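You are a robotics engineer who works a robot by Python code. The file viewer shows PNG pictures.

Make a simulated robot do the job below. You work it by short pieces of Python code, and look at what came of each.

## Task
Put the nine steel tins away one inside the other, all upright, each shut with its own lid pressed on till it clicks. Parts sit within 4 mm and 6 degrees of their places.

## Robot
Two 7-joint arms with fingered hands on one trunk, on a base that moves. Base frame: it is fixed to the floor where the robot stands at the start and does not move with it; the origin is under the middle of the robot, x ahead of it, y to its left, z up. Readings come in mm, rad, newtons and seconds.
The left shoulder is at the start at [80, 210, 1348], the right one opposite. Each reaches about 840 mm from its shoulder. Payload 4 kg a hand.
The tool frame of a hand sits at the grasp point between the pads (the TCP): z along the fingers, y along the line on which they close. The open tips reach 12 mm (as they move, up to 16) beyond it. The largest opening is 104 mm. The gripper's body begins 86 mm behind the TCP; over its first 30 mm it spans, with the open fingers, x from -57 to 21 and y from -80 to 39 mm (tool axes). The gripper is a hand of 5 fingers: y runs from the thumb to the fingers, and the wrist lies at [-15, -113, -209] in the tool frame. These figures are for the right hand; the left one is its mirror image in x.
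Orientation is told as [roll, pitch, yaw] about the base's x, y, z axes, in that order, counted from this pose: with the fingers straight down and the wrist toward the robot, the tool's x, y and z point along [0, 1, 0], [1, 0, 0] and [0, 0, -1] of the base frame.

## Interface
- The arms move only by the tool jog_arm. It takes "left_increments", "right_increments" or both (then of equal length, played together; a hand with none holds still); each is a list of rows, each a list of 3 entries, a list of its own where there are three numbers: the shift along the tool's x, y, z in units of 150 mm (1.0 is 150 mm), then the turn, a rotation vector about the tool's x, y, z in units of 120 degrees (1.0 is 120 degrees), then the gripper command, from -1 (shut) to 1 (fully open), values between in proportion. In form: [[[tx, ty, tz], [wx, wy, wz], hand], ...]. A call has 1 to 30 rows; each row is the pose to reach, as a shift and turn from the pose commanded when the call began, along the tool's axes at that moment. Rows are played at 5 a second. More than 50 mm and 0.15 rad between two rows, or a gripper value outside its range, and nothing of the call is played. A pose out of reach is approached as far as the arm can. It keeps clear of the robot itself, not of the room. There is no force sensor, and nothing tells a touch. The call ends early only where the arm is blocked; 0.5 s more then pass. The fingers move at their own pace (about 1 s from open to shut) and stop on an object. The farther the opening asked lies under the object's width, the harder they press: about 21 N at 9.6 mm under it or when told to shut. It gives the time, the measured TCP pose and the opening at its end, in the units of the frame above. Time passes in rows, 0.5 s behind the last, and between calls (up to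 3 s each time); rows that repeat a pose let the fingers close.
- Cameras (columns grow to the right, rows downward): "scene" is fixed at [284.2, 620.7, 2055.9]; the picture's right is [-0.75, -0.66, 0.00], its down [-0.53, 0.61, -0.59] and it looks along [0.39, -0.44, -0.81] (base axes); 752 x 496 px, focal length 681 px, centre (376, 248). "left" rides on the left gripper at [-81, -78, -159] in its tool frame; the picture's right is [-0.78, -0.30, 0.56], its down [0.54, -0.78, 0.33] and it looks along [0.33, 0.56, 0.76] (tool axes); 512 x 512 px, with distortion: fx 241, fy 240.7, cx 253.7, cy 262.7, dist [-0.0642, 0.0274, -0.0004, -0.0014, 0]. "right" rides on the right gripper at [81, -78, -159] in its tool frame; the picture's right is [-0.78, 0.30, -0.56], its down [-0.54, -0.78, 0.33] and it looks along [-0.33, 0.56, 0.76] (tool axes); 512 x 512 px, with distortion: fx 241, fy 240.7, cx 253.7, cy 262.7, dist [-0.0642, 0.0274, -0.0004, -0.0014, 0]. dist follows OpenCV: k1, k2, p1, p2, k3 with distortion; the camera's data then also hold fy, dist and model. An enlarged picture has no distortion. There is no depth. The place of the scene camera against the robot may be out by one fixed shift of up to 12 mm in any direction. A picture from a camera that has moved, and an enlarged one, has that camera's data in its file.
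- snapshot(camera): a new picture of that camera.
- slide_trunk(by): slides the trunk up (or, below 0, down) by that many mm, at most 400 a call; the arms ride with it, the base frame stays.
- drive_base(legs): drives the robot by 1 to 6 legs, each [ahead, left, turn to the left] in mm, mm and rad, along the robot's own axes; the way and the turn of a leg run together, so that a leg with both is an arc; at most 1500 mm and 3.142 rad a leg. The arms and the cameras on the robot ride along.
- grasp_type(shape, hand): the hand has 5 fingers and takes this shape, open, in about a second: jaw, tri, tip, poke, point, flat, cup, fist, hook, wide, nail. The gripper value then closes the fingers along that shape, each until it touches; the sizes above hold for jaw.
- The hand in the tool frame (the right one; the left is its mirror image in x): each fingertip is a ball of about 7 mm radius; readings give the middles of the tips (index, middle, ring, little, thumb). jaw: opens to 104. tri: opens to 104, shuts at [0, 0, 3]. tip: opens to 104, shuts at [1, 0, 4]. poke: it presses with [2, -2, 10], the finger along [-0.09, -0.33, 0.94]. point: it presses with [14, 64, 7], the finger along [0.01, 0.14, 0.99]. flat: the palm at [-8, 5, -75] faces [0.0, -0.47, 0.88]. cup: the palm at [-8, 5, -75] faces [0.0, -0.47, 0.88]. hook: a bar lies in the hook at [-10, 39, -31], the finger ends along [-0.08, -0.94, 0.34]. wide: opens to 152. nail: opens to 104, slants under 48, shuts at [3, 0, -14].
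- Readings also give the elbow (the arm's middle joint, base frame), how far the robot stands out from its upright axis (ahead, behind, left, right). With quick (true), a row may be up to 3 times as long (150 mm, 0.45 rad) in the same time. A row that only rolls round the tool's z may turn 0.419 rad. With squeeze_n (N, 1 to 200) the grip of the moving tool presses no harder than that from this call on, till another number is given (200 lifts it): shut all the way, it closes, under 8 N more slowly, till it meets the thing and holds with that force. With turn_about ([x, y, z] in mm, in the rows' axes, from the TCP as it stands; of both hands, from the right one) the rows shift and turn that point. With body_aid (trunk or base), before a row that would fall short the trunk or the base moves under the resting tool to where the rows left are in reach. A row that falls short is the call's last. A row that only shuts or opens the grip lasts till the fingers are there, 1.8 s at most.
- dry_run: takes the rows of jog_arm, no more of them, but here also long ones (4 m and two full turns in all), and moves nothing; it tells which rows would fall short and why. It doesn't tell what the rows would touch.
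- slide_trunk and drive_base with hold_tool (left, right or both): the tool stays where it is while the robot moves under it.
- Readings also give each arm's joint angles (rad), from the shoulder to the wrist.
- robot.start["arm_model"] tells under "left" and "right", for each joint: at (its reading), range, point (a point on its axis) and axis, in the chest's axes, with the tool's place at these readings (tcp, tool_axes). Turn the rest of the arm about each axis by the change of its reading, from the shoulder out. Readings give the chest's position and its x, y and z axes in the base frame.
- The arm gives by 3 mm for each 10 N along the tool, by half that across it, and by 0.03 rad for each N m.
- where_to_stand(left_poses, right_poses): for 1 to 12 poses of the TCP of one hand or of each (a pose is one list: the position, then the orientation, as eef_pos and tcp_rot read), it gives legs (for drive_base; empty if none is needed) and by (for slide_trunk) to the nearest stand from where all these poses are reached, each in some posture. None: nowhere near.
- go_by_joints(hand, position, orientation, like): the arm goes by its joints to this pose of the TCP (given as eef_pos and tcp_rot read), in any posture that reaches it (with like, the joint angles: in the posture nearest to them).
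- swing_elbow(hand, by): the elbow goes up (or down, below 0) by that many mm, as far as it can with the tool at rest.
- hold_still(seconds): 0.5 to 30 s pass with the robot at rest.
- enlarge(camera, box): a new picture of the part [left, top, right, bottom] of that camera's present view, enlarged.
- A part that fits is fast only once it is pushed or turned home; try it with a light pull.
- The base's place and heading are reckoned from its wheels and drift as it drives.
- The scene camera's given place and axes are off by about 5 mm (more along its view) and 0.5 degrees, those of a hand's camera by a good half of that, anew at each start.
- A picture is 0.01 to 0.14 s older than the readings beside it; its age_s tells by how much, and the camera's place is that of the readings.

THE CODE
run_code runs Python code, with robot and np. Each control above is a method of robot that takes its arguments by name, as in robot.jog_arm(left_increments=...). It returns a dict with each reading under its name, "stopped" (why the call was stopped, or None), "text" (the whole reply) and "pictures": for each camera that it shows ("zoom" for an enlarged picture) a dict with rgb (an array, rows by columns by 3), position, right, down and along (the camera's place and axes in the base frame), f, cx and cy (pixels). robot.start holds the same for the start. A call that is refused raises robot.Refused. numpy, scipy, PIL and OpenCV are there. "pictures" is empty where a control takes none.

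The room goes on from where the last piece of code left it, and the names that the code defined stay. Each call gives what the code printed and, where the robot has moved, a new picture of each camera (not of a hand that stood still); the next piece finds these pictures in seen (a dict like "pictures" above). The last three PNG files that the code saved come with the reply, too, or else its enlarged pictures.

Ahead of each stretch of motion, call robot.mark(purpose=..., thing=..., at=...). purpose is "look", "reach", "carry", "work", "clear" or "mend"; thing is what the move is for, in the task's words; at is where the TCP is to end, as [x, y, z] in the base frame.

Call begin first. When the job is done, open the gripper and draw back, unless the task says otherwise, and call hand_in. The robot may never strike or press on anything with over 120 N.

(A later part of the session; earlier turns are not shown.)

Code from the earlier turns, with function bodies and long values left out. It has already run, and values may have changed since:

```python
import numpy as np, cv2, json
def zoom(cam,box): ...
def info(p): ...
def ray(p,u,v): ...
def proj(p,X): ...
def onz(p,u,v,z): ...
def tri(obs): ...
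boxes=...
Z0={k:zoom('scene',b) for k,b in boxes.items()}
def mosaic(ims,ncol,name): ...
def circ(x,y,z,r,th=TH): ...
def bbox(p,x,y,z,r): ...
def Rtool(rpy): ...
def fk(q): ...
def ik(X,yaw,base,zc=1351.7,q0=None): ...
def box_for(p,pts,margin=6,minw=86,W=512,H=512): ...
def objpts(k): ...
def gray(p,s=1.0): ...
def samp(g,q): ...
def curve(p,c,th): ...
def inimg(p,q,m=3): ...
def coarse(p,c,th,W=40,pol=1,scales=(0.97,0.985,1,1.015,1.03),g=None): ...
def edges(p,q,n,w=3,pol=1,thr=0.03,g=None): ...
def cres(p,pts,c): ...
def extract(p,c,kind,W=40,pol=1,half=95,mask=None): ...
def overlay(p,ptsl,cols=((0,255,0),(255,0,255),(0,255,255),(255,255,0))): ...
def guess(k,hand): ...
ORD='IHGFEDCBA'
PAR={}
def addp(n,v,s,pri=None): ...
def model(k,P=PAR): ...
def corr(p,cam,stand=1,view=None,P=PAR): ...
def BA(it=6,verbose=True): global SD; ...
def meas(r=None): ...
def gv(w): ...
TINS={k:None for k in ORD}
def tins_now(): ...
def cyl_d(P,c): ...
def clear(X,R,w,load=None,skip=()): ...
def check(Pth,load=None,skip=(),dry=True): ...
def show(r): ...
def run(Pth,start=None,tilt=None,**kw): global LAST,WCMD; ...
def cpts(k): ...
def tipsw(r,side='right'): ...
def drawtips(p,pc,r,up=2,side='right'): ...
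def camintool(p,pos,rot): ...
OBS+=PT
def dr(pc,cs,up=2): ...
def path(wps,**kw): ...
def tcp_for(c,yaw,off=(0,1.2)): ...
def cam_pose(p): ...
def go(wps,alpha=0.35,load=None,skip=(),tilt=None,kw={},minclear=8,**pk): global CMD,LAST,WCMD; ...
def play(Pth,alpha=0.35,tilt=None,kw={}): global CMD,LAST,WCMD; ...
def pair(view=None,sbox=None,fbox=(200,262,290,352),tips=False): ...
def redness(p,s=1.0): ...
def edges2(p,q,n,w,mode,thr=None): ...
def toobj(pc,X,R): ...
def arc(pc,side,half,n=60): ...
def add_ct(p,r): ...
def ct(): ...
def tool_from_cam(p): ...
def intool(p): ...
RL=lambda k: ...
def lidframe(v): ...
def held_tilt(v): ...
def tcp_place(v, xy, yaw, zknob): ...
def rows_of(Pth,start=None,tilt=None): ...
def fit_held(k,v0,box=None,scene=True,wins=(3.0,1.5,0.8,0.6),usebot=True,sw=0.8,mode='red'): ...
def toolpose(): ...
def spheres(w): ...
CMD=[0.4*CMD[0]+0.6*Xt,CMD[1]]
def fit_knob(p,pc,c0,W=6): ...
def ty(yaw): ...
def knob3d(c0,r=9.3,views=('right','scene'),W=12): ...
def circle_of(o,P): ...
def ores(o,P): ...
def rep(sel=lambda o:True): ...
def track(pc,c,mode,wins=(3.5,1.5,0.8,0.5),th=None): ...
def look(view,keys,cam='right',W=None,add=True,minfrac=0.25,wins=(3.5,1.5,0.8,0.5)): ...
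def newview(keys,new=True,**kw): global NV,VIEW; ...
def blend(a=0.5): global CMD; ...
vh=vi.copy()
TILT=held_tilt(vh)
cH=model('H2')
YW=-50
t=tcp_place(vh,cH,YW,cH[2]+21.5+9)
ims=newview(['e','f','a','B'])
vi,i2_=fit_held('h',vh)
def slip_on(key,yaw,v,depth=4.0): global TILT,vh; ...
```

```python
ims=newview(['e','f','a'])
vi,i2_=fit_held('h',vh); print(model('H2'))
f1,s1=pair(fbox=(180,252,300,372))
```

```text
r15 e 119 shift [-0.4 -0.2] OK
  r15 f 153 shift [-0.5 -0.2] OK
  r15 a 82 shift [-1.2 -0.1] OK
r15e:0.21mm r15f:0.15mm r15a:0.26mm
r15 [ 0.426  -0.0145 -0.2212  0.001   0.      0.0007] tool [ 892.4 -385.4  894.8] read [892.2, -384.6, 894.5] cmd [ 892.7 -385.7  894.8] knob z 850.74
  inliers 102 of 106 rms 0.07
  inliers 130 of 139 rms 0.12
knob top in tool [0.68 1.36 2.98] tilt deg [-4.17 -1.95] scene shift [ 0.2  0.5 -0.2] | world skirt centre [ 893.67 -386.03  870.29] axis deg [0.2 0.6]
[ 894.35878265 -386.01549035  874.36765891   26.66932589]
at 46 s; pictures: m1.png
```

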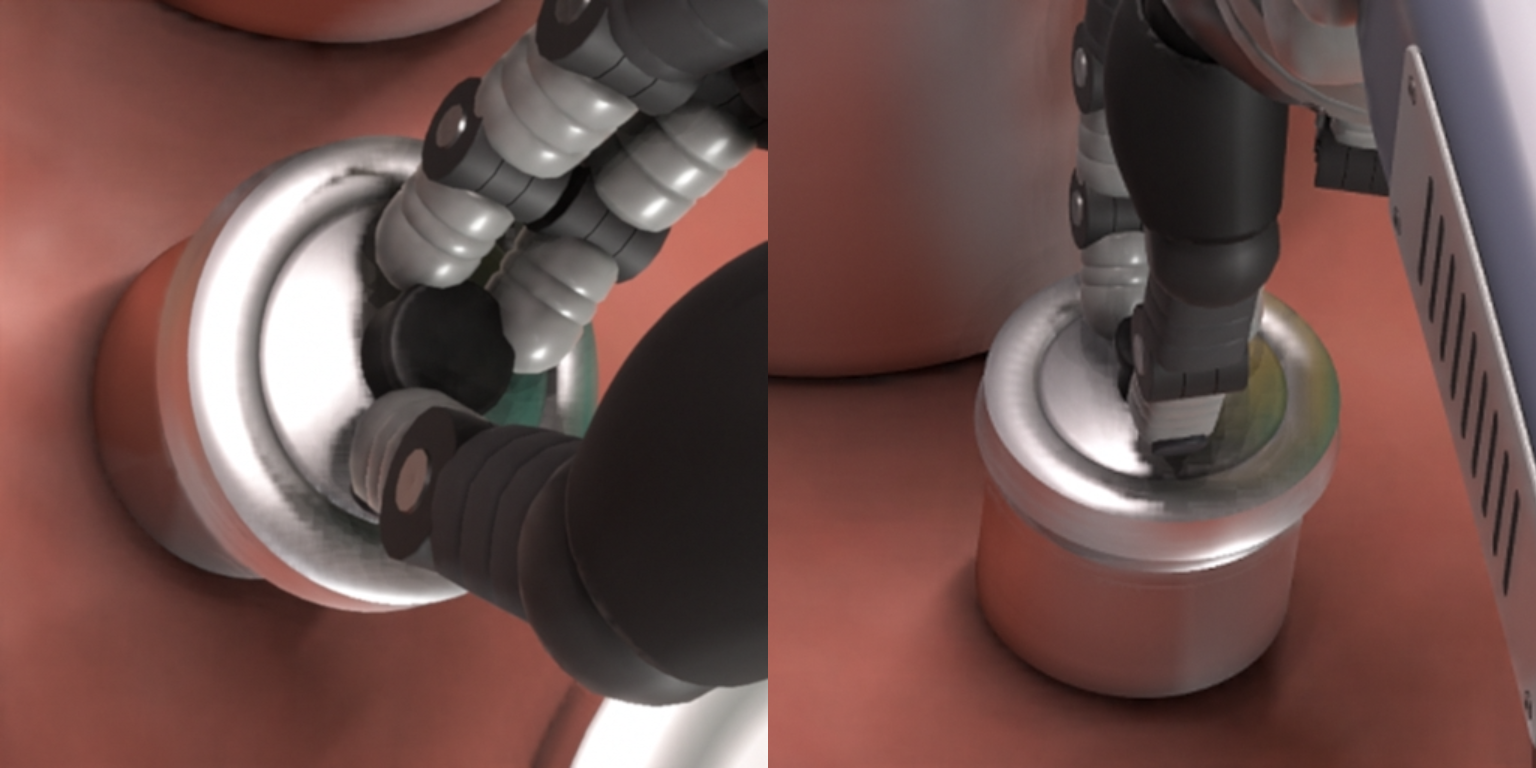

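```python
def press(yaw,total=11.5):
    X=CMD[0].copy(); n=int(np.ceil(total/2.2))
    return play([[X[0],X[1],X[2]-total*(i+1)/n,yaw,0] for i in range(n)],alpha=0)
r=press(YW)
```

```text
t 47.1 stop None pos [893.1, -387.4, 890.6] rot [0.027, 0.054, -0.87] w 11.3 
 tips [[8.3, 10.3, 2.4], [-8.4, 10.0, 3.3], [0.1, -14.8, 3.4]] q [1.075, 0.3, 0.351, 1.382, -0.185, -1.077, 0.201] elbow [583.4, -131.7, 1056.5] chest [318.9, -7.9, 1350.5] base [319.0, -5.4, 0.722]
 err [ 0.4 -1.7  7.3] [-0.0042 -0.0089  0.0017]
at 47 s; pictures: scene, right
```

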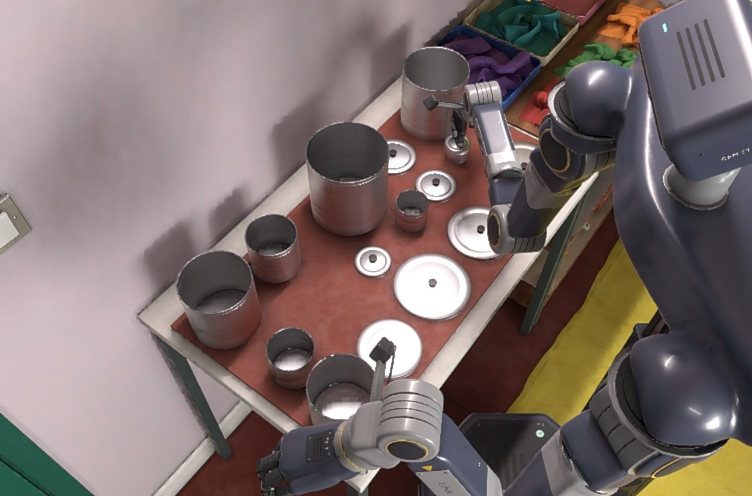

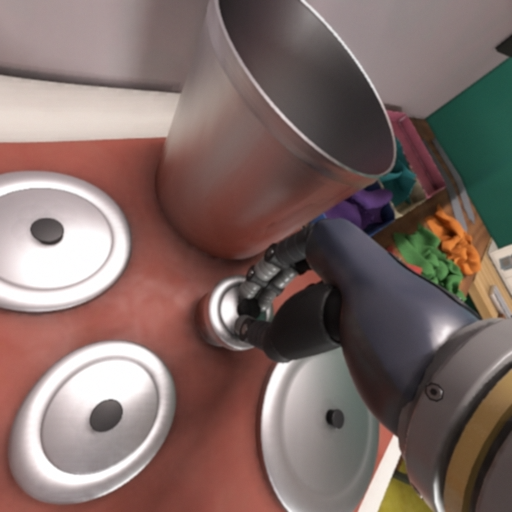

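```python
ims=newview(['e','f','a'])
vi,i2_=fit_held('h',vi); print(model('H2'))
def pull(yaw,z0,up=18):
    X=CMD[0].copy()
    return play([[X[0],X[1],z,yaw,0] for z in (z0-2,z0+2,z0+6,z0+6+(up-6)*0.5,z0+up)],alpha=0.3)
r=pull(YW,toolpose()[0][2])
f1,s1=pair(fbox=(180,252,300,372))
```

```text
r16 e 116 shift [-0.5 -1.3] OK
  r16 f 164 shift [-0.5 -1.4] OK
  r16 a 71 shift [-0.3 -1.2] OK
r16e:0.17mm r16f:0.19mm r16a:0.21mm
r16 [0.7171 1.0118 0.0739 0.0007 0.0012 0.    ] tool [ 893.5 -386.8  889.9] read [893.1, -387.4, 890.6] cmd [ 892.7 -385.7  883.3] knob z 850.82
  inliers 105 of 109 rms 0.07
  inliers 131 of 145 rms 0.11
knob top in tool [0.62 0.17 1.96] tilt deg [-2.15 -1.76] scene shift [ 0.4  0.4 -0.1] | world skirt centre [ 893.74 -386.13  866.46] axis deg [ 0.8 -0.7]
[ 894.24502528 -385.96105091  874.44628469   26.66573333]
t 48.6 stop None pos [893.4, -385.7, 907.3] rot [0.025, 0.064, -0.871] w 10.5 
 tips [[8.8, 12.0, 3.9], [-7.7, 11.9, 3.6], [0.1, -14.6, 2.7]] q [1.112, 0.307, 0.298, 1.436, -0.175, -1.152, 0.204] elbow [585.6, -136.0, 1058.6] chest [320.3, -8.5, 1349.4] base [319.1, -5.4, 0.722]
 err [ 0.7  0.  -0.6] [ 0.0022 -0.0009  0.0008]
at 49 s; pictures: scene, right, m1.png
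```

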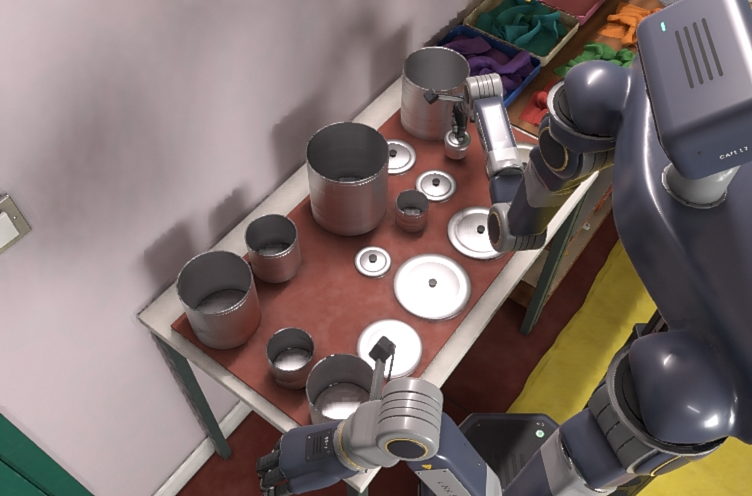

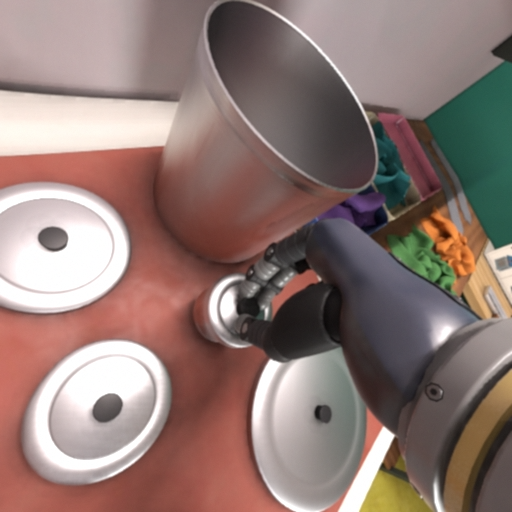

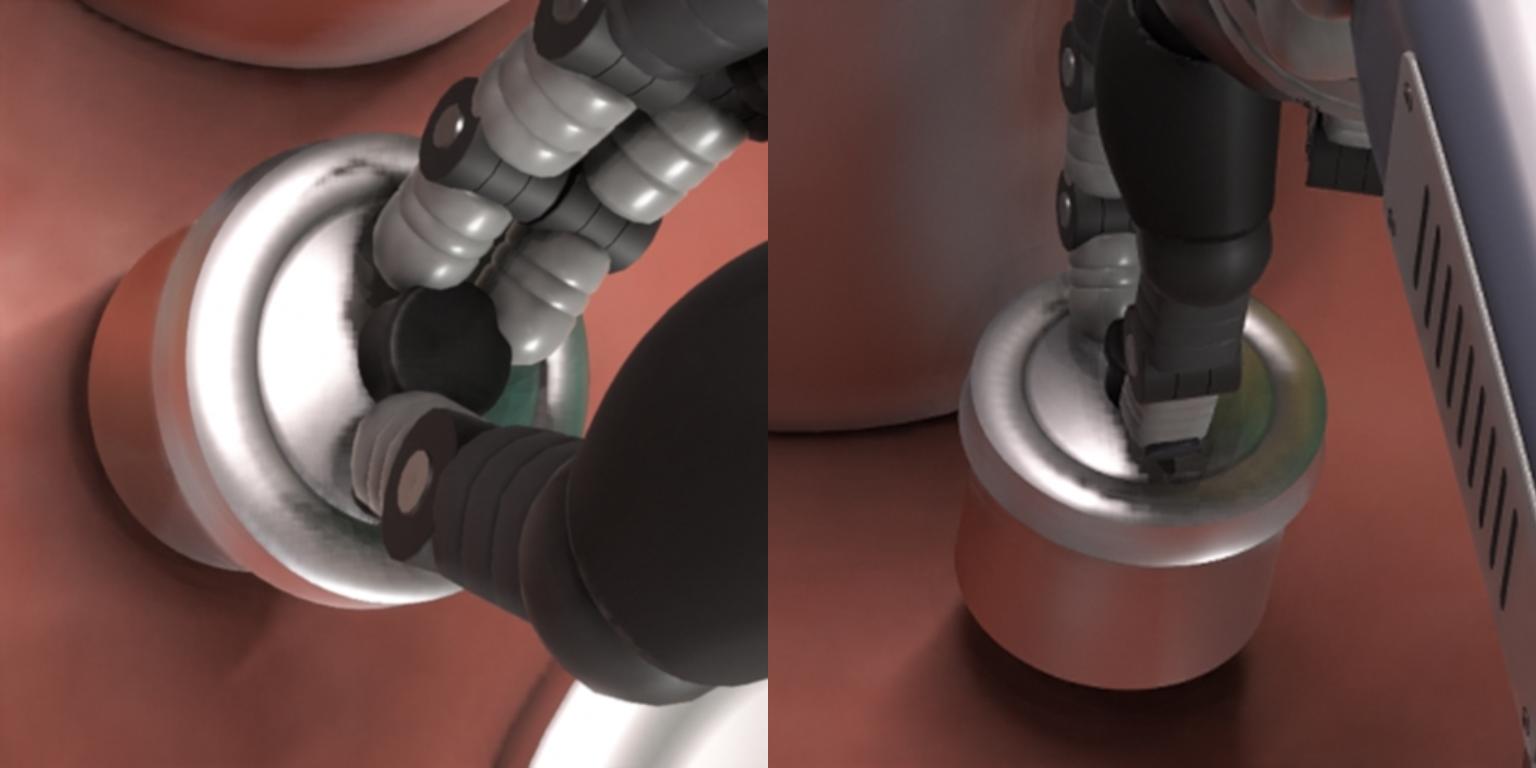

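```python
VIEW=None
vi,i2_=fit_held('h',vi); vh=vi.copy(); TILT=held_tilt(vh)
del TINS['H']
def HH(k): # knob top of the shut tin over its bottom
    i=ORD.index(k.upper()); return PAR['geo'][0]+i*PAR['geo'][1]+14.3-(PAR['geo'][4]-21.5)
cG=model('G'); print(cG,HH('H'))
t=tcp_place(vh,cG,YW,cG[2]+HH('H')+13); print(t)
robot.mark(purpose='carry',thing='second tin, shut',at=[float(t[0]),float(t[1]),897])
r=go([[880,-350,945,YW,0],[t[0]+2,t[1]-85,t[2]+8,YW,0],[*t,YW,0]],load=(32,62),step=36)
```

```text
inliers 105 of 109 rms 0.06
  inliers 127 of 135 rms 0.13
knob top in tool [0.75 0.99 3.21] tilt deg [-4.78  0.78] scene shift [0.5 0.5 0.2] | world skirt centre [ 894.77 -385.48  883.07] axis deg [-2.3 -0.6]
[ 848.55725233 -159.86561903  893.17508437   34.85153404] 58.84202658329218
[ 847.5581925  -159.77145534  968.30753503]
9 rows; least clearance (13, 'G', 'load') at [ 848. -160.  968.  -50.    0.]
t 50.8 stop None pos [847.8, -159.1, 968.2] rot [-0.011, 0.082, -0.877] w 10.7 
 tips [[8.8, 12.0, 3.9], [-8.9, 11.5, 3.0], [0.1, -14.6, 2.7]] q [0.646, 0.037, 0.005, 1.944, -0.456, -1.625, 0.836] elbow [504.4, -112.5, 1046.5] chest [320.0, -8.1, 1349.4] base [319.0, -5.4, 0.722]
 err [ 0.2  0.7 -0.1] [ 0.0007 -0.0029 -0.004 ]
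at 51 s; pictures: scene, right, 243_zoom.png, 244_zoom.png
```

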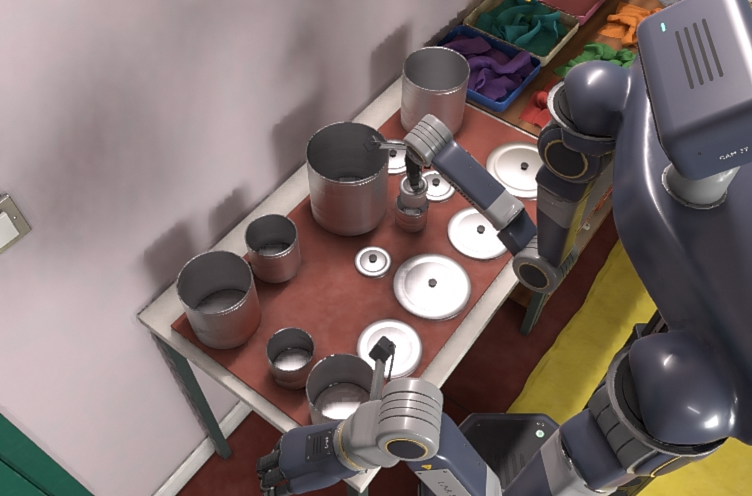

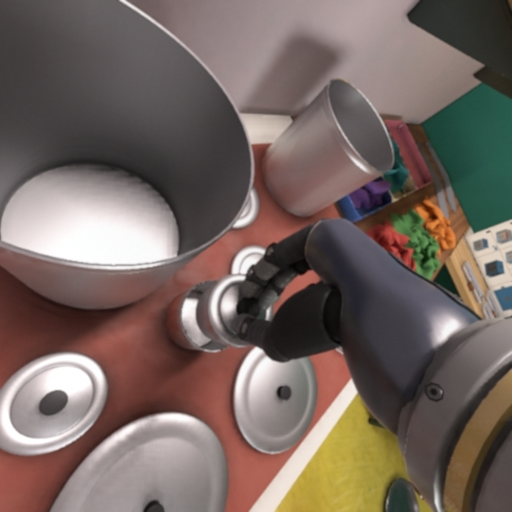

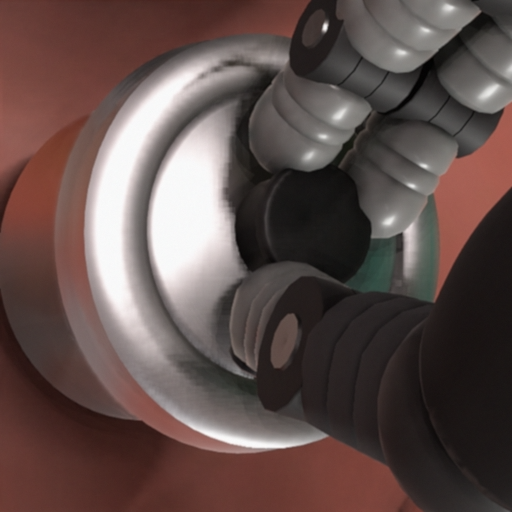

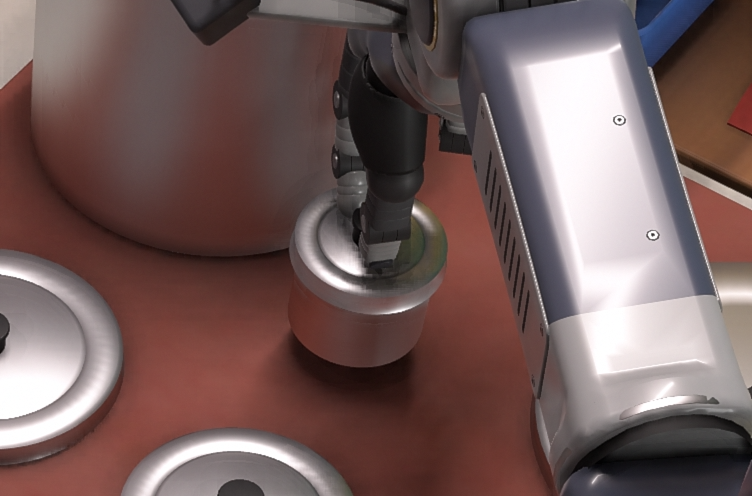

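```python
ims=newview(['G','g','c','f'])
vi,i2_=fit_held('h',vh); print(model('G'))
f1,s1=pair(fbox=(160,242,300,382))
mosaic(ims+i2_,3,'m2.png')
```

```text
r17 G 59 shift [0.  1.2] OK
  r17 g 114 shift [0.5 0.2] OK
  r17 c 138 shift [0.2 0.5] OK
  r17 f 74 shift [ 0.3 -0.2] OK
r17G:0.19mm r17g:0.33mm r17c:0.20mm r17f:0.17mm
r17 [ 0.0058 -1.2214  0.4803  0.0033  0.0008  0.0005] tool [ 847.9 -159.5  968.3] read [847.8, -159.1, 968.2] cmd [ 847.6 -159.5  968.3] knob z 850.91
  inliers 80 of 85 rms 0.1
  inliers 70 of 88 rms 0.13
knob top in tool [1.16 1.2  2.87] tilt deg [-5.36 -1.59] scene shift [ 0.3 -0.3  0.7] | world skirt centre [ 848.89 -160.2   943.81] axis deg [1.2 1.8]
[ 848.48261118 -159.41193682  893.45802972   34.91124139]
at 51 s; pictures: m1.png, m2.png
```

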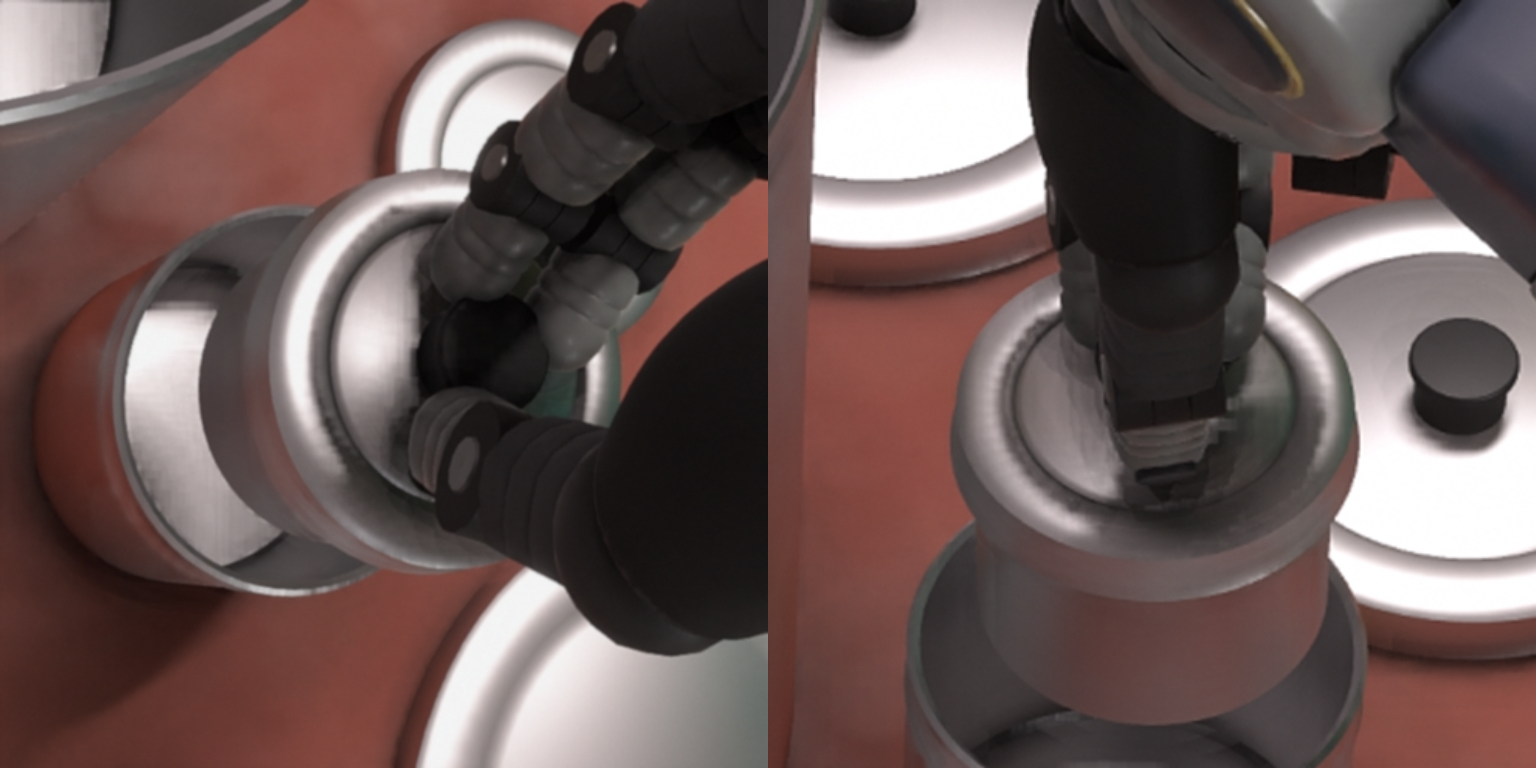

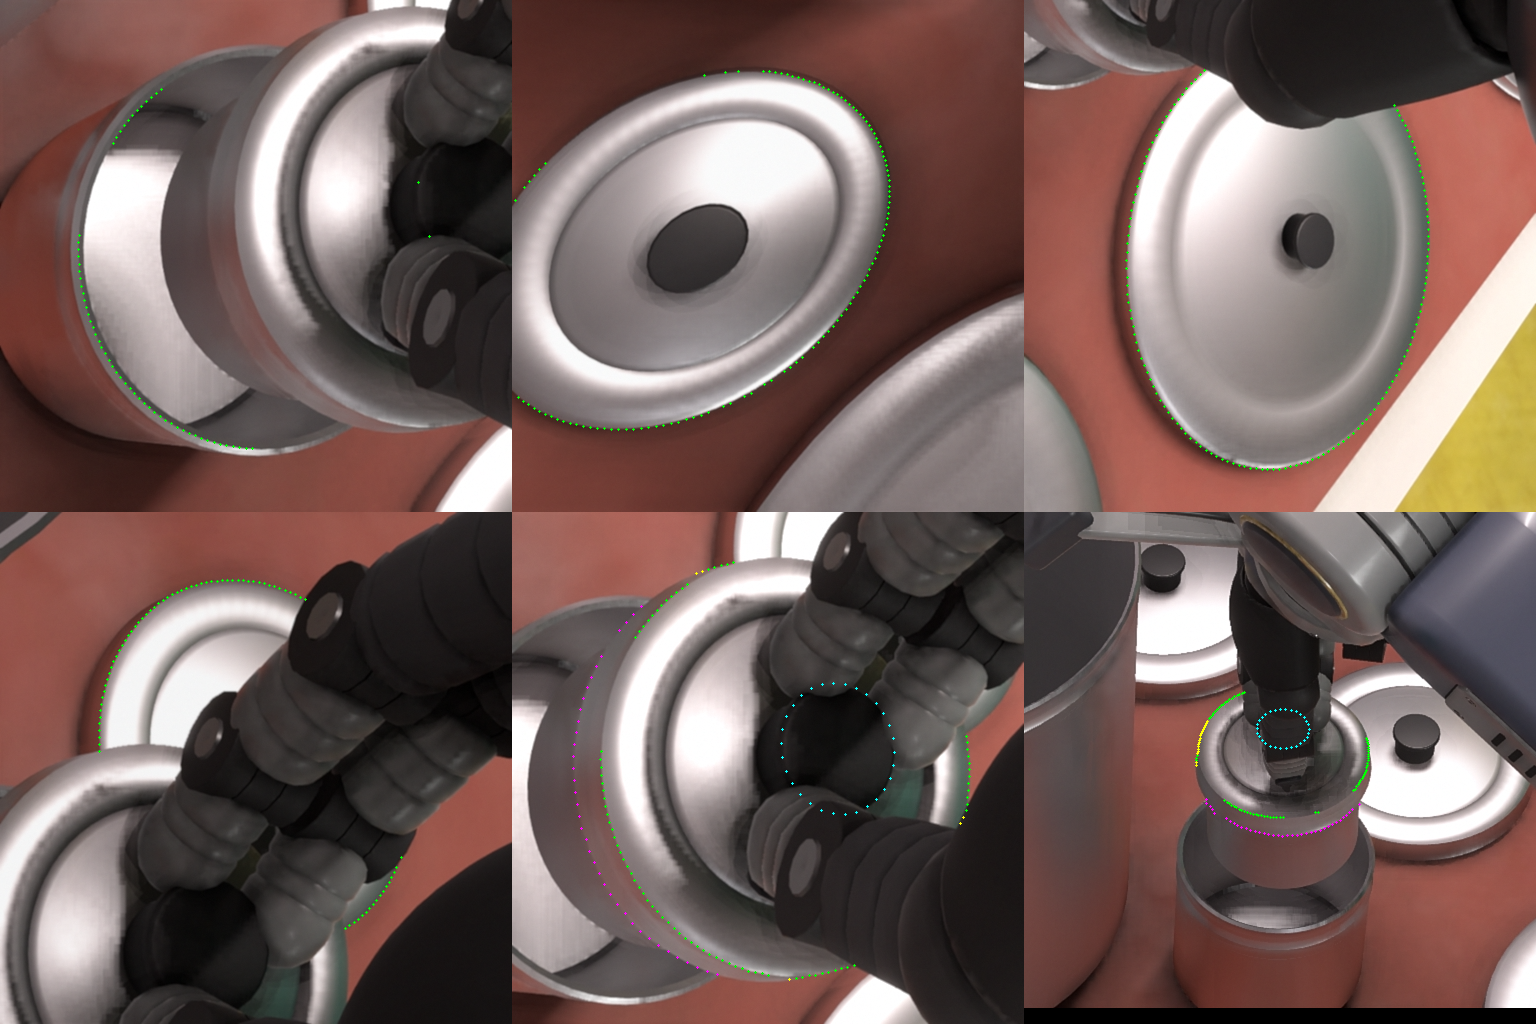

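```python
def lower_in(key,yaw,v,dz=0.0,step=11,sag=0):
    global TILT,vh
    vh=v.copy(); TILT=held_tilt(vh); c=model(key); blend(0.5)
    t=tcp_place(vh,c,yaw,c[2]+dz); print('target',t.round(1),'from',CMD[0].round(1))
    return go([[t[0],t[1],CMD[0][2]-10,yaw,0],[*t,yaw,0]],step=step,skip=key[0],alpha=0)
r=lower_in('G',YW,(vi+vh)/2,dz=0.0)
```

```text
target [ 847.2 -159.4  896.6] from [ 847.8 -159.5  968.3]
9 rows; least clearance (32, 'A', 6) at [ 847. -159.  937.  -50.    0.]
t 53.1 stop None pos [846.6, -159.6, 896.8] rot [0.007, 0.086, -0.879] w 10.7 
 tips [[8.8, 12.0, 3.9], [-8.9, 11.5, 3.0], [0.1, -14.6, 2.7]] q [0.644, -0.059, 0.017, 1.782, -0.445, -1.381, 0.948] elbow [476.3, -112.1, 1049.5] chest [319.9, -8.2, 1349.4] base [319.0, -5.4, 0.722]
 err [-0.6 -0.2  0.2] [-0.0019 -0.0015 -0.0066]
at 53 s; pictures: scene, right
```

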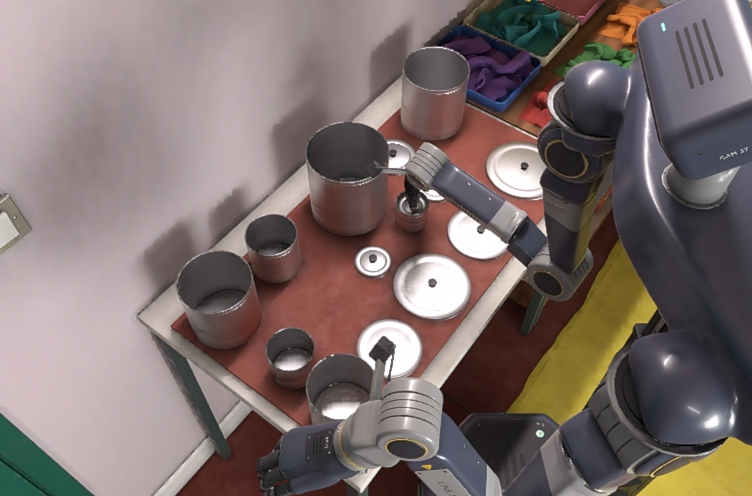

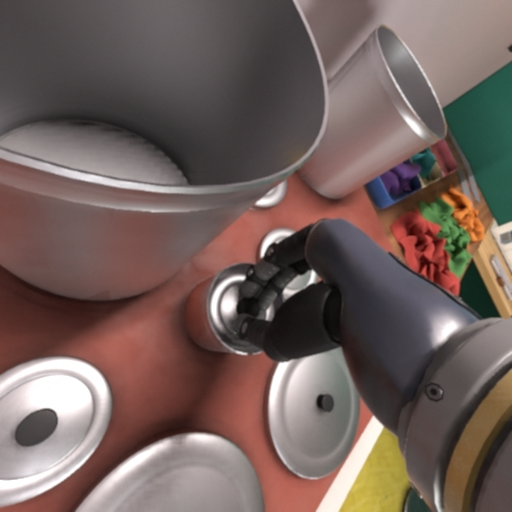

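```python
ims=newview(['g','c','f'])
Xt,Rt=toolpose(); print('knob',Xt+Rt@vh[:3],model('G'))
f1,s1=pair(fbox=(180,252,300,372))
```

```text
r18 g 104 shift [ 0.6 -1.4] OK
  r18 c 110 shift [ 0.7 -1. ] OK
  r18 f 60 shift [ 0.2 -0.9] OK
r18g:0.24mm r18c:0.16mm r18f:0.09mm
r18 [-0.2951  1.33    0.2463 -0.0007  0.0004  0.0007] tool [ 847.1 -159.4  897. ] read [846.6, -159.6, 896.8] cmd [ 847.2 -159.4  896.6] knob z 850.96
knob [ 848.34273519 -159.45426521  893.90429744] [ 848.36134003 -159.48845008  893.49675294   34.90375139]
at 53 s; pictures: m1.png
```

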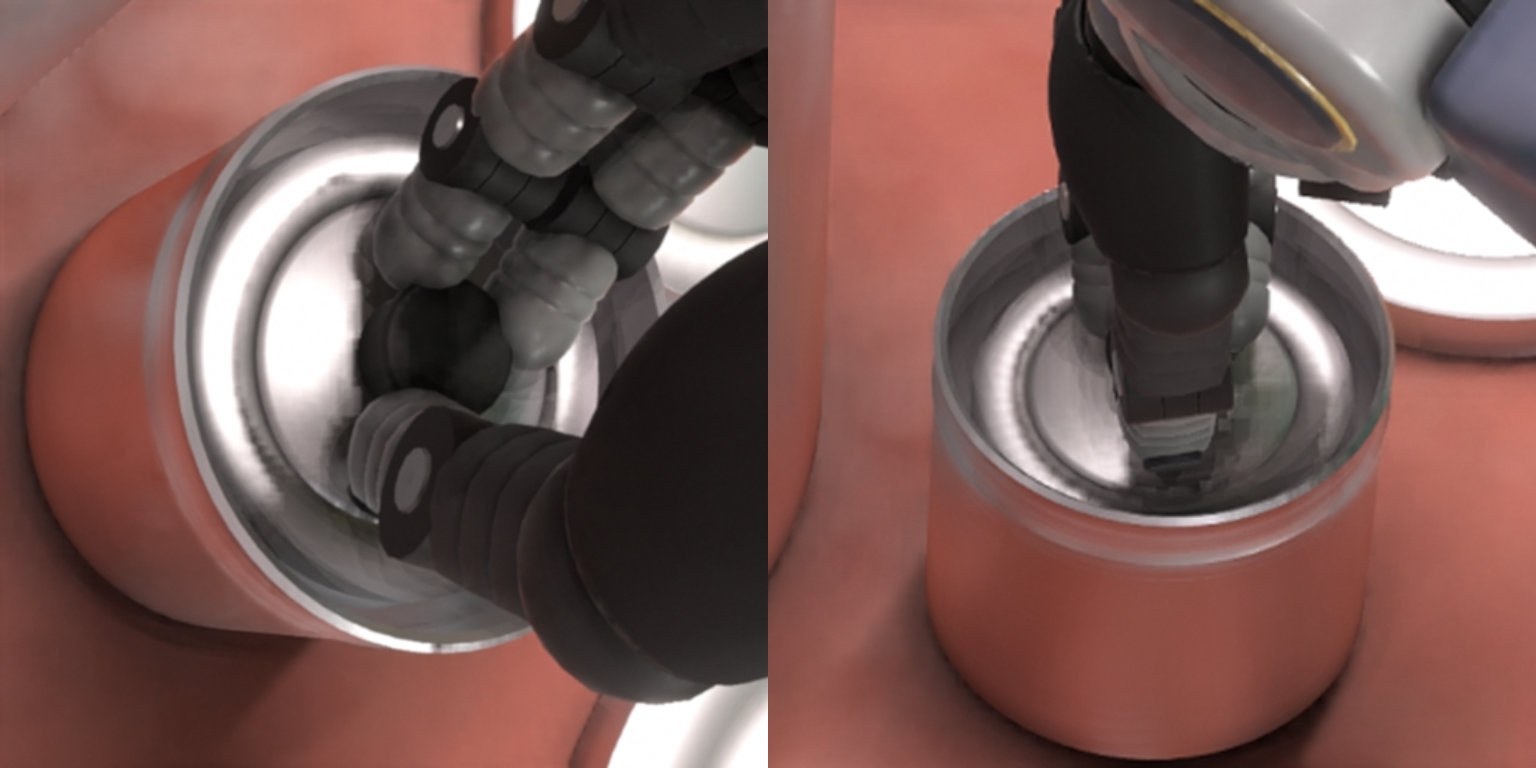

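```python
X=CMD[0].copy()
r=play([[X[0],X[1],X[2]-1.7,YW,0],[X[0],X[1],X[2]-3.4,YW,0]],alpha=0)
```

```text
t 53.6 stop None pos [846.3, -159.5, 894.9] rot [0.006, 0.086, -0.875] w 10.9 
 tips [[8.8, 12.0, 3.9], [-8.9, 11.5, 3.0], [0.1, -14.6, 2.7]] q [0.644, -0.061, 0.017, 1.777, -0.447, -1.372, 0.951] elbow [474.5, -114.6, 1049.1] chest [320.5, -7.0, 1349.6] base [319.0, -5.4, 0.722]
 err [-0.9 -0.1  1.7] [-0.0026 -0.0007 -0.0026]
at 54 s; pictures: scene
```

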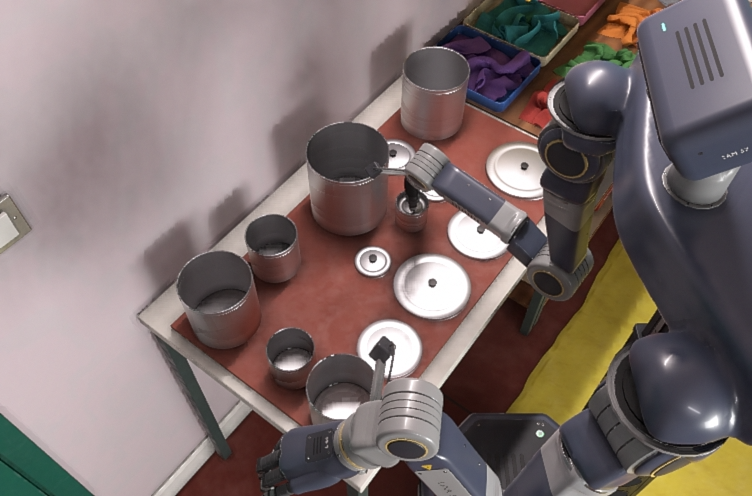

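```python
ims=newview(['g','c','f'])
Xt,Rt=toolpose(); print('knob',Xt+Rt@vh[:3],model('G'))
f1,s1=pair(fbox=(180,252,300,372))
```

```text
r19 g 107 shift [ 0.7 -1.2] OK
  r19 c 109 shift [ 0.9 -0.6] OK
  r19 f 55 shift [ 0.1 -1. ] OK
r19g:0.23mm r19c:0.16mm r19f:0.07mm
r19 [ 0.0089  1.2158  0.1722 -0.0006  0.0023  0.0016] tool [ 847.2 -159.5  895. ] read [846.3, -159.5, 894.9] cmd [ 847.2 -159.4  893.2] knob z 851.01
knob [ 848.49419927 -159.4660667   891.85944492] [ 848.25324217 -159.51755572  893.55314      34.8962465 ]
at 54 s; pictures: m1.png
```

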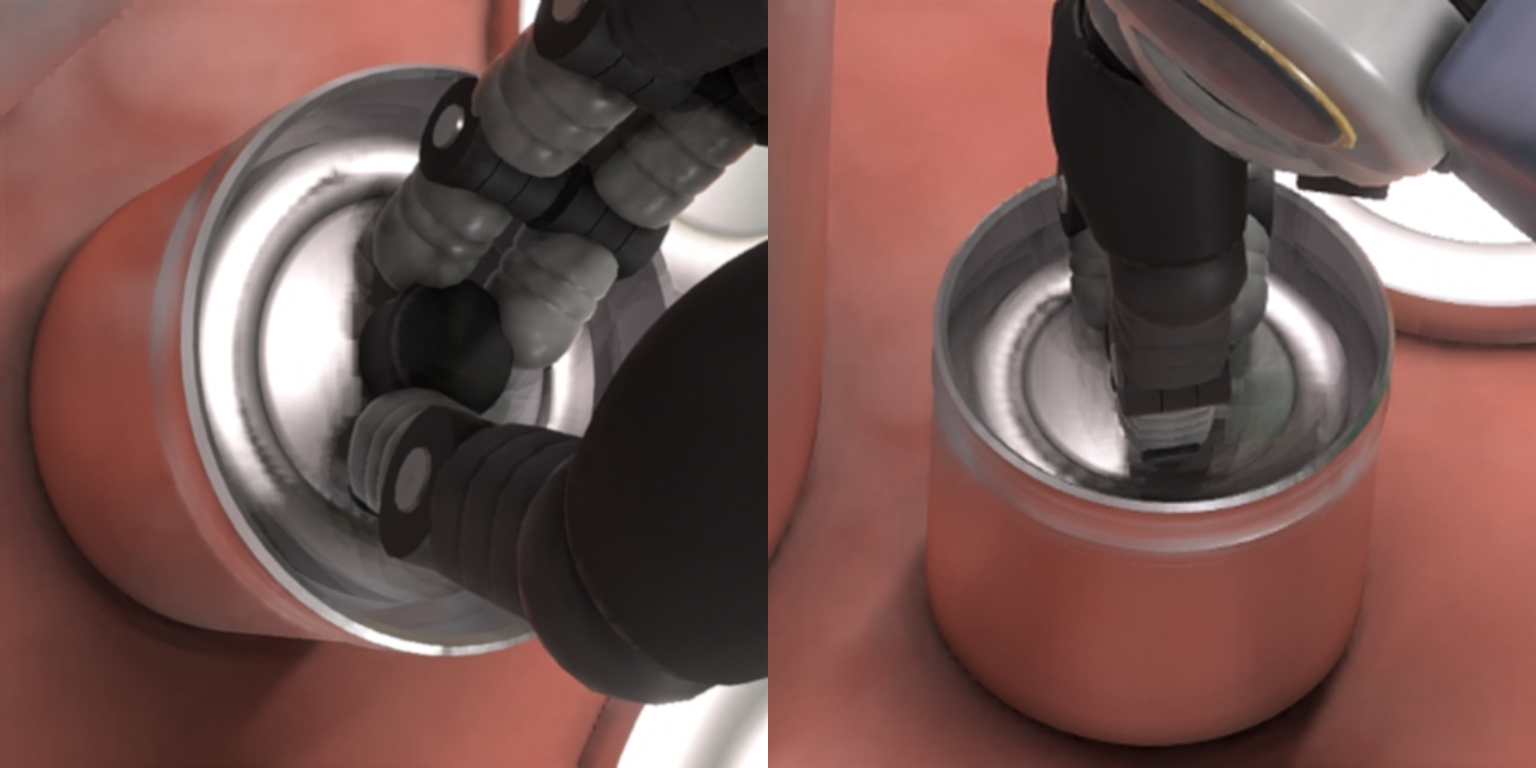

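```python
def release(yaw,w=26,up=26):
    X=CMD[0].copy(); z=toolpose()[0][2]; A=np.array([X[0],X[1],z-0.3])
    robot.mark(purpose='clear',thing='shut tin, set inside the next',at=[float(X[0]),float(X[1]),float(z+up)])
    return play([[*A,yaw,w],[*(A+[0,0,0.8]),yaw,w],[*(A+[0,0,5]),yaw,w],[*(A+[0,0,14]),yaw,w],[*(A+[0,0,up]),yaw,w]],alpha=0.3)
r=release(YW)
TILT=np.eye(3); YG=-38
g=tcp_for(model('g'),YG,(0,0.3))
robot.mark(purpose='reach',thing='lid of the third tin',at=[float(g[0]),float(g[1]),854])
r=go([[838,-105,925,-46,26],[g[0],g[1]-18,893,YG,26],[g[0],g[1],871,YG,26]],step=34)
```

```text
t 55.1 stop None pos [846.6, -159.8, 920.3] rot [0.007, 0.086, -0.877] w 26.2 
 tips [[9.8, 19.4, 4.3], [-8.6, 19.8, 3.6], [0.4, -21.4, 3.6]] q [0.642, -0.038, 0.019, 1.847, -0.44, -1.456, 0.911] elbow [481.3, -115.3, 1048.9] chest [320.9, -7.1, 1349.5] base [319.1, -5.4, 0.722]
 err [-0.6 -0.4 -0.4] [-0.0019 -0.0015 -0.0046]
7 rows; least clearance (14, 'A', 4) at [837. -94. 924. -45.  26.]
t 57.0 stop None pos [832.6, -12.0, 871.7] rot [0.002, -0.001, -0.666] w 26.2 
 tips [[9.8, 19.4, 4.3], [-8.6, 19.8, 3.6], [0.4, -21.4, 3.6]] q [0.361, -0.04, -0.265, 1.648, -0.639, -1.429, 1.326] elbow [488.5, -128.8, 1046.3] chest [320.9, -6.9, 1349.5] base [319.0, -5.4, 0.722]
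 err [-0.5  1.   0.7] [ 0.001  -0.002  -0.0028]
at 57 s; pictures: scene, right
```

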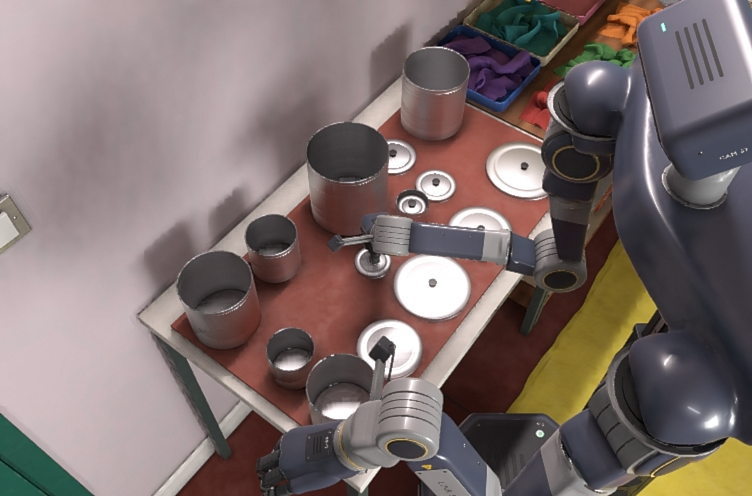

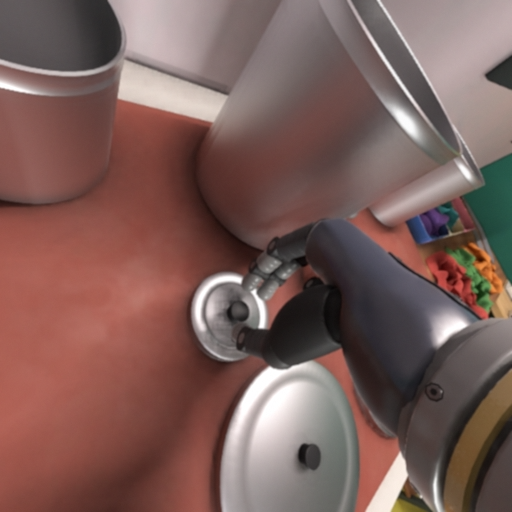

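```python
addp('G2',model('G')[:2],200); TINS['G']='G2'
ims=look('s',['G2'],cam='scene')
ims+=newview(['g','b','c'])
Xt,Rt=toolpose(); print('knob in tool',Rt.T@(model('g')[:3]-Xt),model('G2'),model('G'))
mosaic(ims,2,'m2.png')
```

```text
s G2 118 shift [ 0.5 -1.2] OK
  r20 g 117 shift [ 0.7 -0.6] OK
  r20 b 88 shift [ 0.6 -1.2] OK
  r20 c 24 shift [-0.2 -2.1] dropped
r20g:0.09mm r20b:0.13mm
r20 [-0.3614  0.0726 -0.6252  0.0011  0.0007 -0.0004] tool [832.3 -12.  871.7] read [832.6, -12.0, 871.7] cmd [832.9 -12.6 871.2] knob z 851.04
knob in tool [-0.31217901  1.50607434 20.71386414] [ 848.74902835 -160.84533203  893.57935306   34.86572124] [ 848.24403258 -159.53399817  893.57935306   34.86572124]
at 57 s; pictures: m2.png
```

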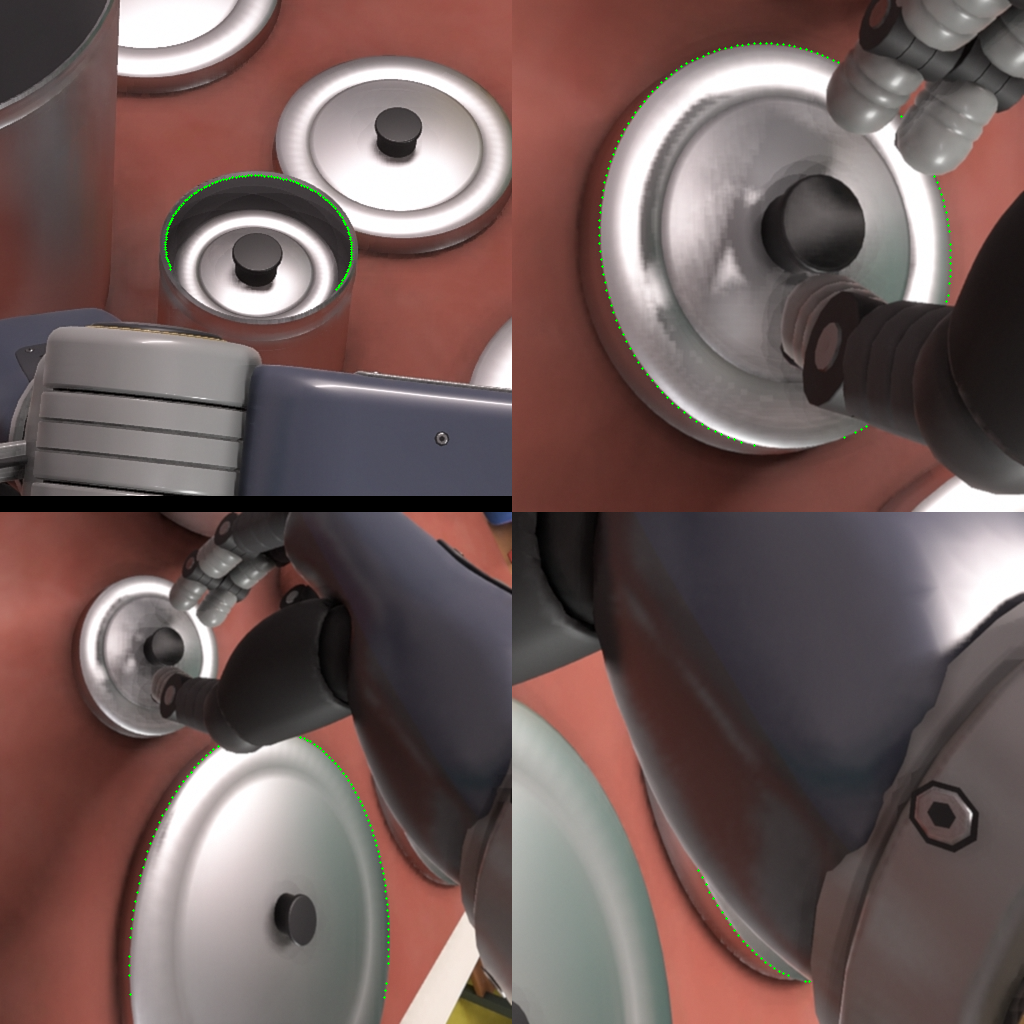

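```python
def tin_shift(k,wins=(3.5,1.5,0.8,0.5)):
    # shift of a tin since the start, from the same edge arcs in the scene camera
    c0=model(k); p0=corr(Z0[k],'scene'); p1=corr(zoom('scene',boxes[k]),'scene')
    pts,c1,fr=track(p1,c0,'rim',wins)
    if len(pts)<20: print('not seen'); return None,overlay(p1,[pts])[:,120:632]
    X=np.array([onz(p1,u,v,c0[2]) for u,v in pts]); th=np.arctan2(X[:,1]-c1[1],X[:,0]-c1[0])
    pts0,c00,_=track(p0,c0,'rim',(1.5,0.8,0.5),th=th)
    print(k,'moved',(c1-c00)[:2].round(2),len(pts),len(pts0))
    return c0[:2]+(c1-c00)[:2],overlay(p1,[pts])[:,120:632]
def set_tin(k,xy):
    n=k+'2'; OBS[:]=[o for o in OBS if o['k']!=n]; addp(n,xy,0.3); TINS[k]=n
xy,im=tin_shift('G'); set_tin('G',xy)
def grasp(k,yaw,dz=2.9,sq=10):
    blend(0.5); c=model(k); g=tcp_for(c,yaw,(0,0.3))
    Pth=path([[g[0],g[1],CMD[0][2]-7,yaw,26],[g[0],g[1],c[2]+dz,yaw,26]],start=tuple(CMD),step=5,ease=(False,True))
    Pth=np.r_[Pth,Pth[-1:],Pth[-1:]]; Pth[-1,4]=0
    return play(Pth,alpha=0,kw=dict(squeeze_n=sq))
r=grasp('g',YG)
cG=model('G2'); X=CMD[0].copy()
robot.mark(purpose='carry',thing='lid of the third tin',at=[float(cG[0]),float(cG[1]),915])
r=play([[X[0],X[1],858,YG,0],[X[0],X[1]-1,868,YG,0],[X[0]-1,X[1]-4,884,YG,0],[X[0]-2,X[1]-12,902,YG-1,0],[X[0]-2,X[1]-22,915,YG-2,0]],alpha=0.3)
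```

```text
G moved [ 0.36 -1.09] 122 122
t 59.3 stop None pos [833.3, -13.6, 853.9] rot [-0.003, 0.001, -0.657] w 12.9 
 tips [[9.2, 13.6, 4.1], [-9.5, 14.5, 4.3], [0.0, -11.6, 2.4]] q [0.367, -0.047, -0.257, 1.593, -0.639, -1.372, 1.34] elbow [486.8, -129.1, 1048.6] chest [320.8, -6.9, 1349.5] base [319.0, -5.4, 0.722]
 err [ 0.2 -0.6 -0. ] [-0.0018  0.0026  0.0062]
t 60.7 stop None pos [830.3, -35.4, 913.9] rot [0.001, 0.005, -0.691] w 12.1 
 tips [[9.2, 13.6, 4.1], [-9.2, 13.4, 4.5], [0.0, -11.6, 2.4]] q [0.389, -0.054, -0.222, 1.806, -0.618, -1.524, 1.204] elbow [480.8, -128.7, 1050.4] chest [320.8, -7.0, 1349.5] base [319.0, -5.4, 0.722]
 err [-0.8 -0.4 -1.1] [0.004  0.0032 0.0071]
at 61 s; pictures: scene, right, 279_zoom.png
```

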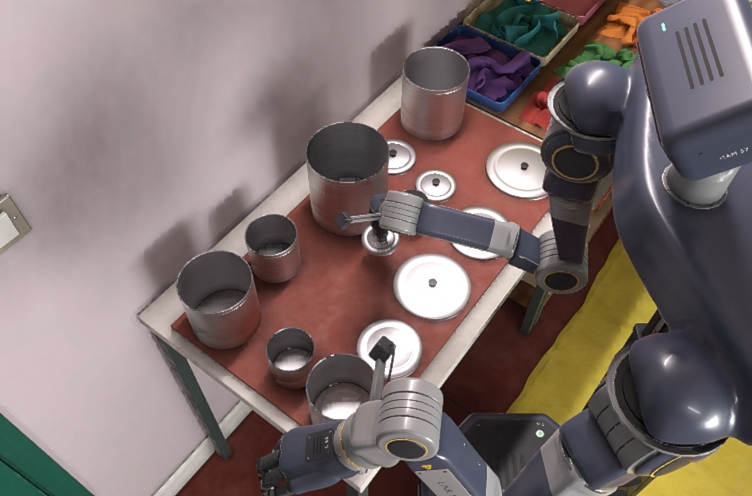

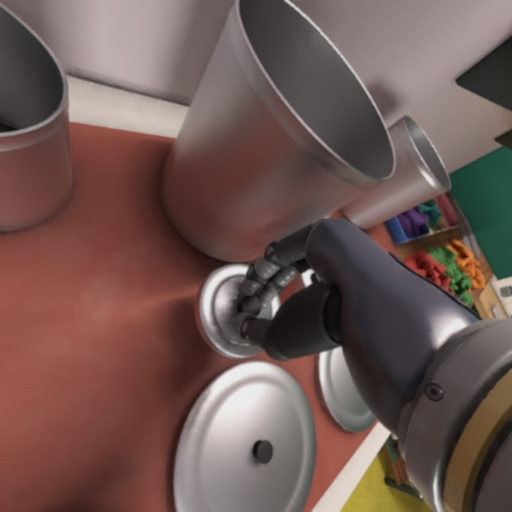

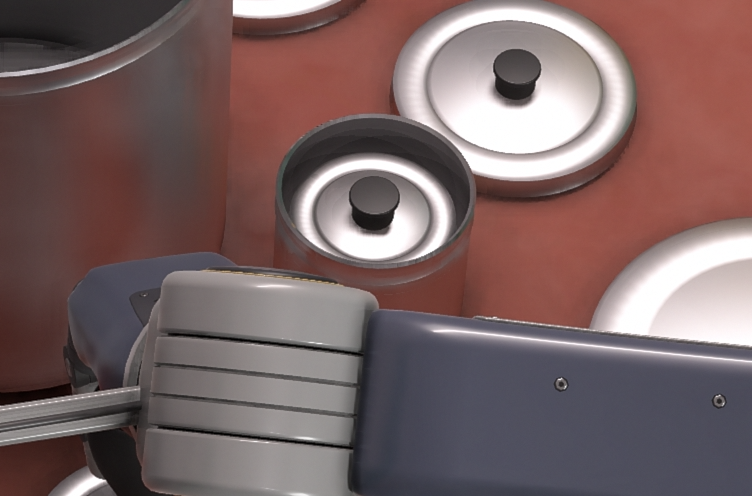

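```python
VIEW=None
vi,i2_=fit_held('g',np.array([0,0.5,3,-0.03,0]))
mosaic(i2_,2,'m2.png')
```

```text
inliers 96 of 102 rms 0.1
  inliers 95 of 106 rms 0.12
knob top in tool [0.62 2.2  1.69] tilt deg [-3.09 -1.09] scene shift [ 0.5 -0.3  0.3] | world skirt centre [832.83 -37.5  891.43] axis deg [-1.6  2.6]
at 61 s; pictures: m2.png
```

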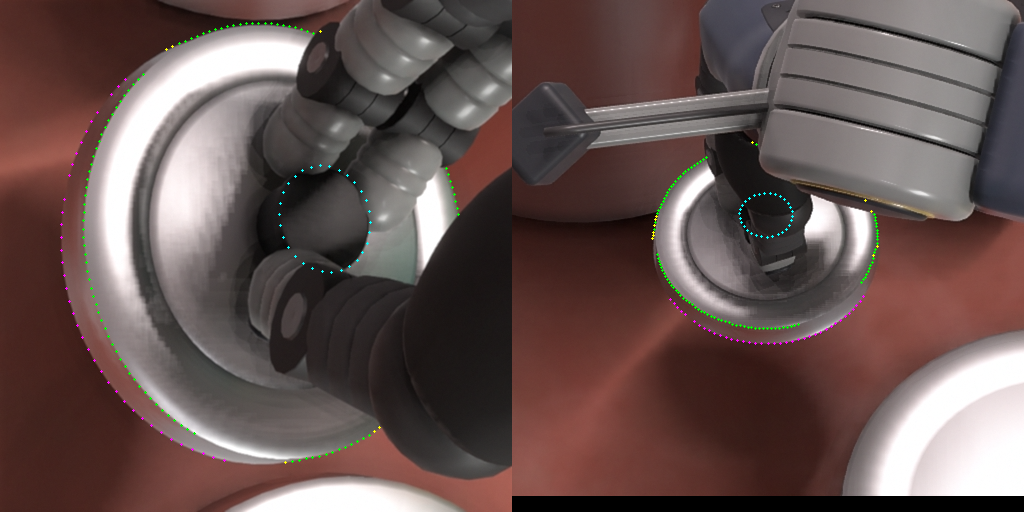

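```python
vh=vi.copy(); TILT=held_tilt(vh); cG=model('G2'); YW=-48
t=tcp_place(vh,cG,YW,cG[2]+21.5+9); print(t)
r=go([[828,-75,931,-43,0],[836,-125,933,-47,0],[*t,YW,0]],load=(41,24),minclear=6,step=30)
```

```text
[ 846.70587739 -159.49828988  925.87609741]
7 rows; least clearance (8, 'G', 'load') at [ 847. -159.  926.  -48.    0.]
t 62.6 stop None pos [848.2, -160.1, 927.2] rot [0.018, 0.051, -0.839] w 12.0 
 tips [[8.5, 13.2, 3.3], [-9.2, 13.4, 4.5], [-2.0, -13.4, 2.7]] q [0.611, -0.066, 0.044, 1.874, -0.45, -1.415, 0.894] elbow [475.3, -116.2, 1050.0] chest [320.9, -7.1, 1349.5] base [319.0, -5.4, 0.722]
 err [ 1.5 -0.6  1.3] [-0.0029 -0.0012 -0.0017]
at 63 s; pictures: scene, right
```

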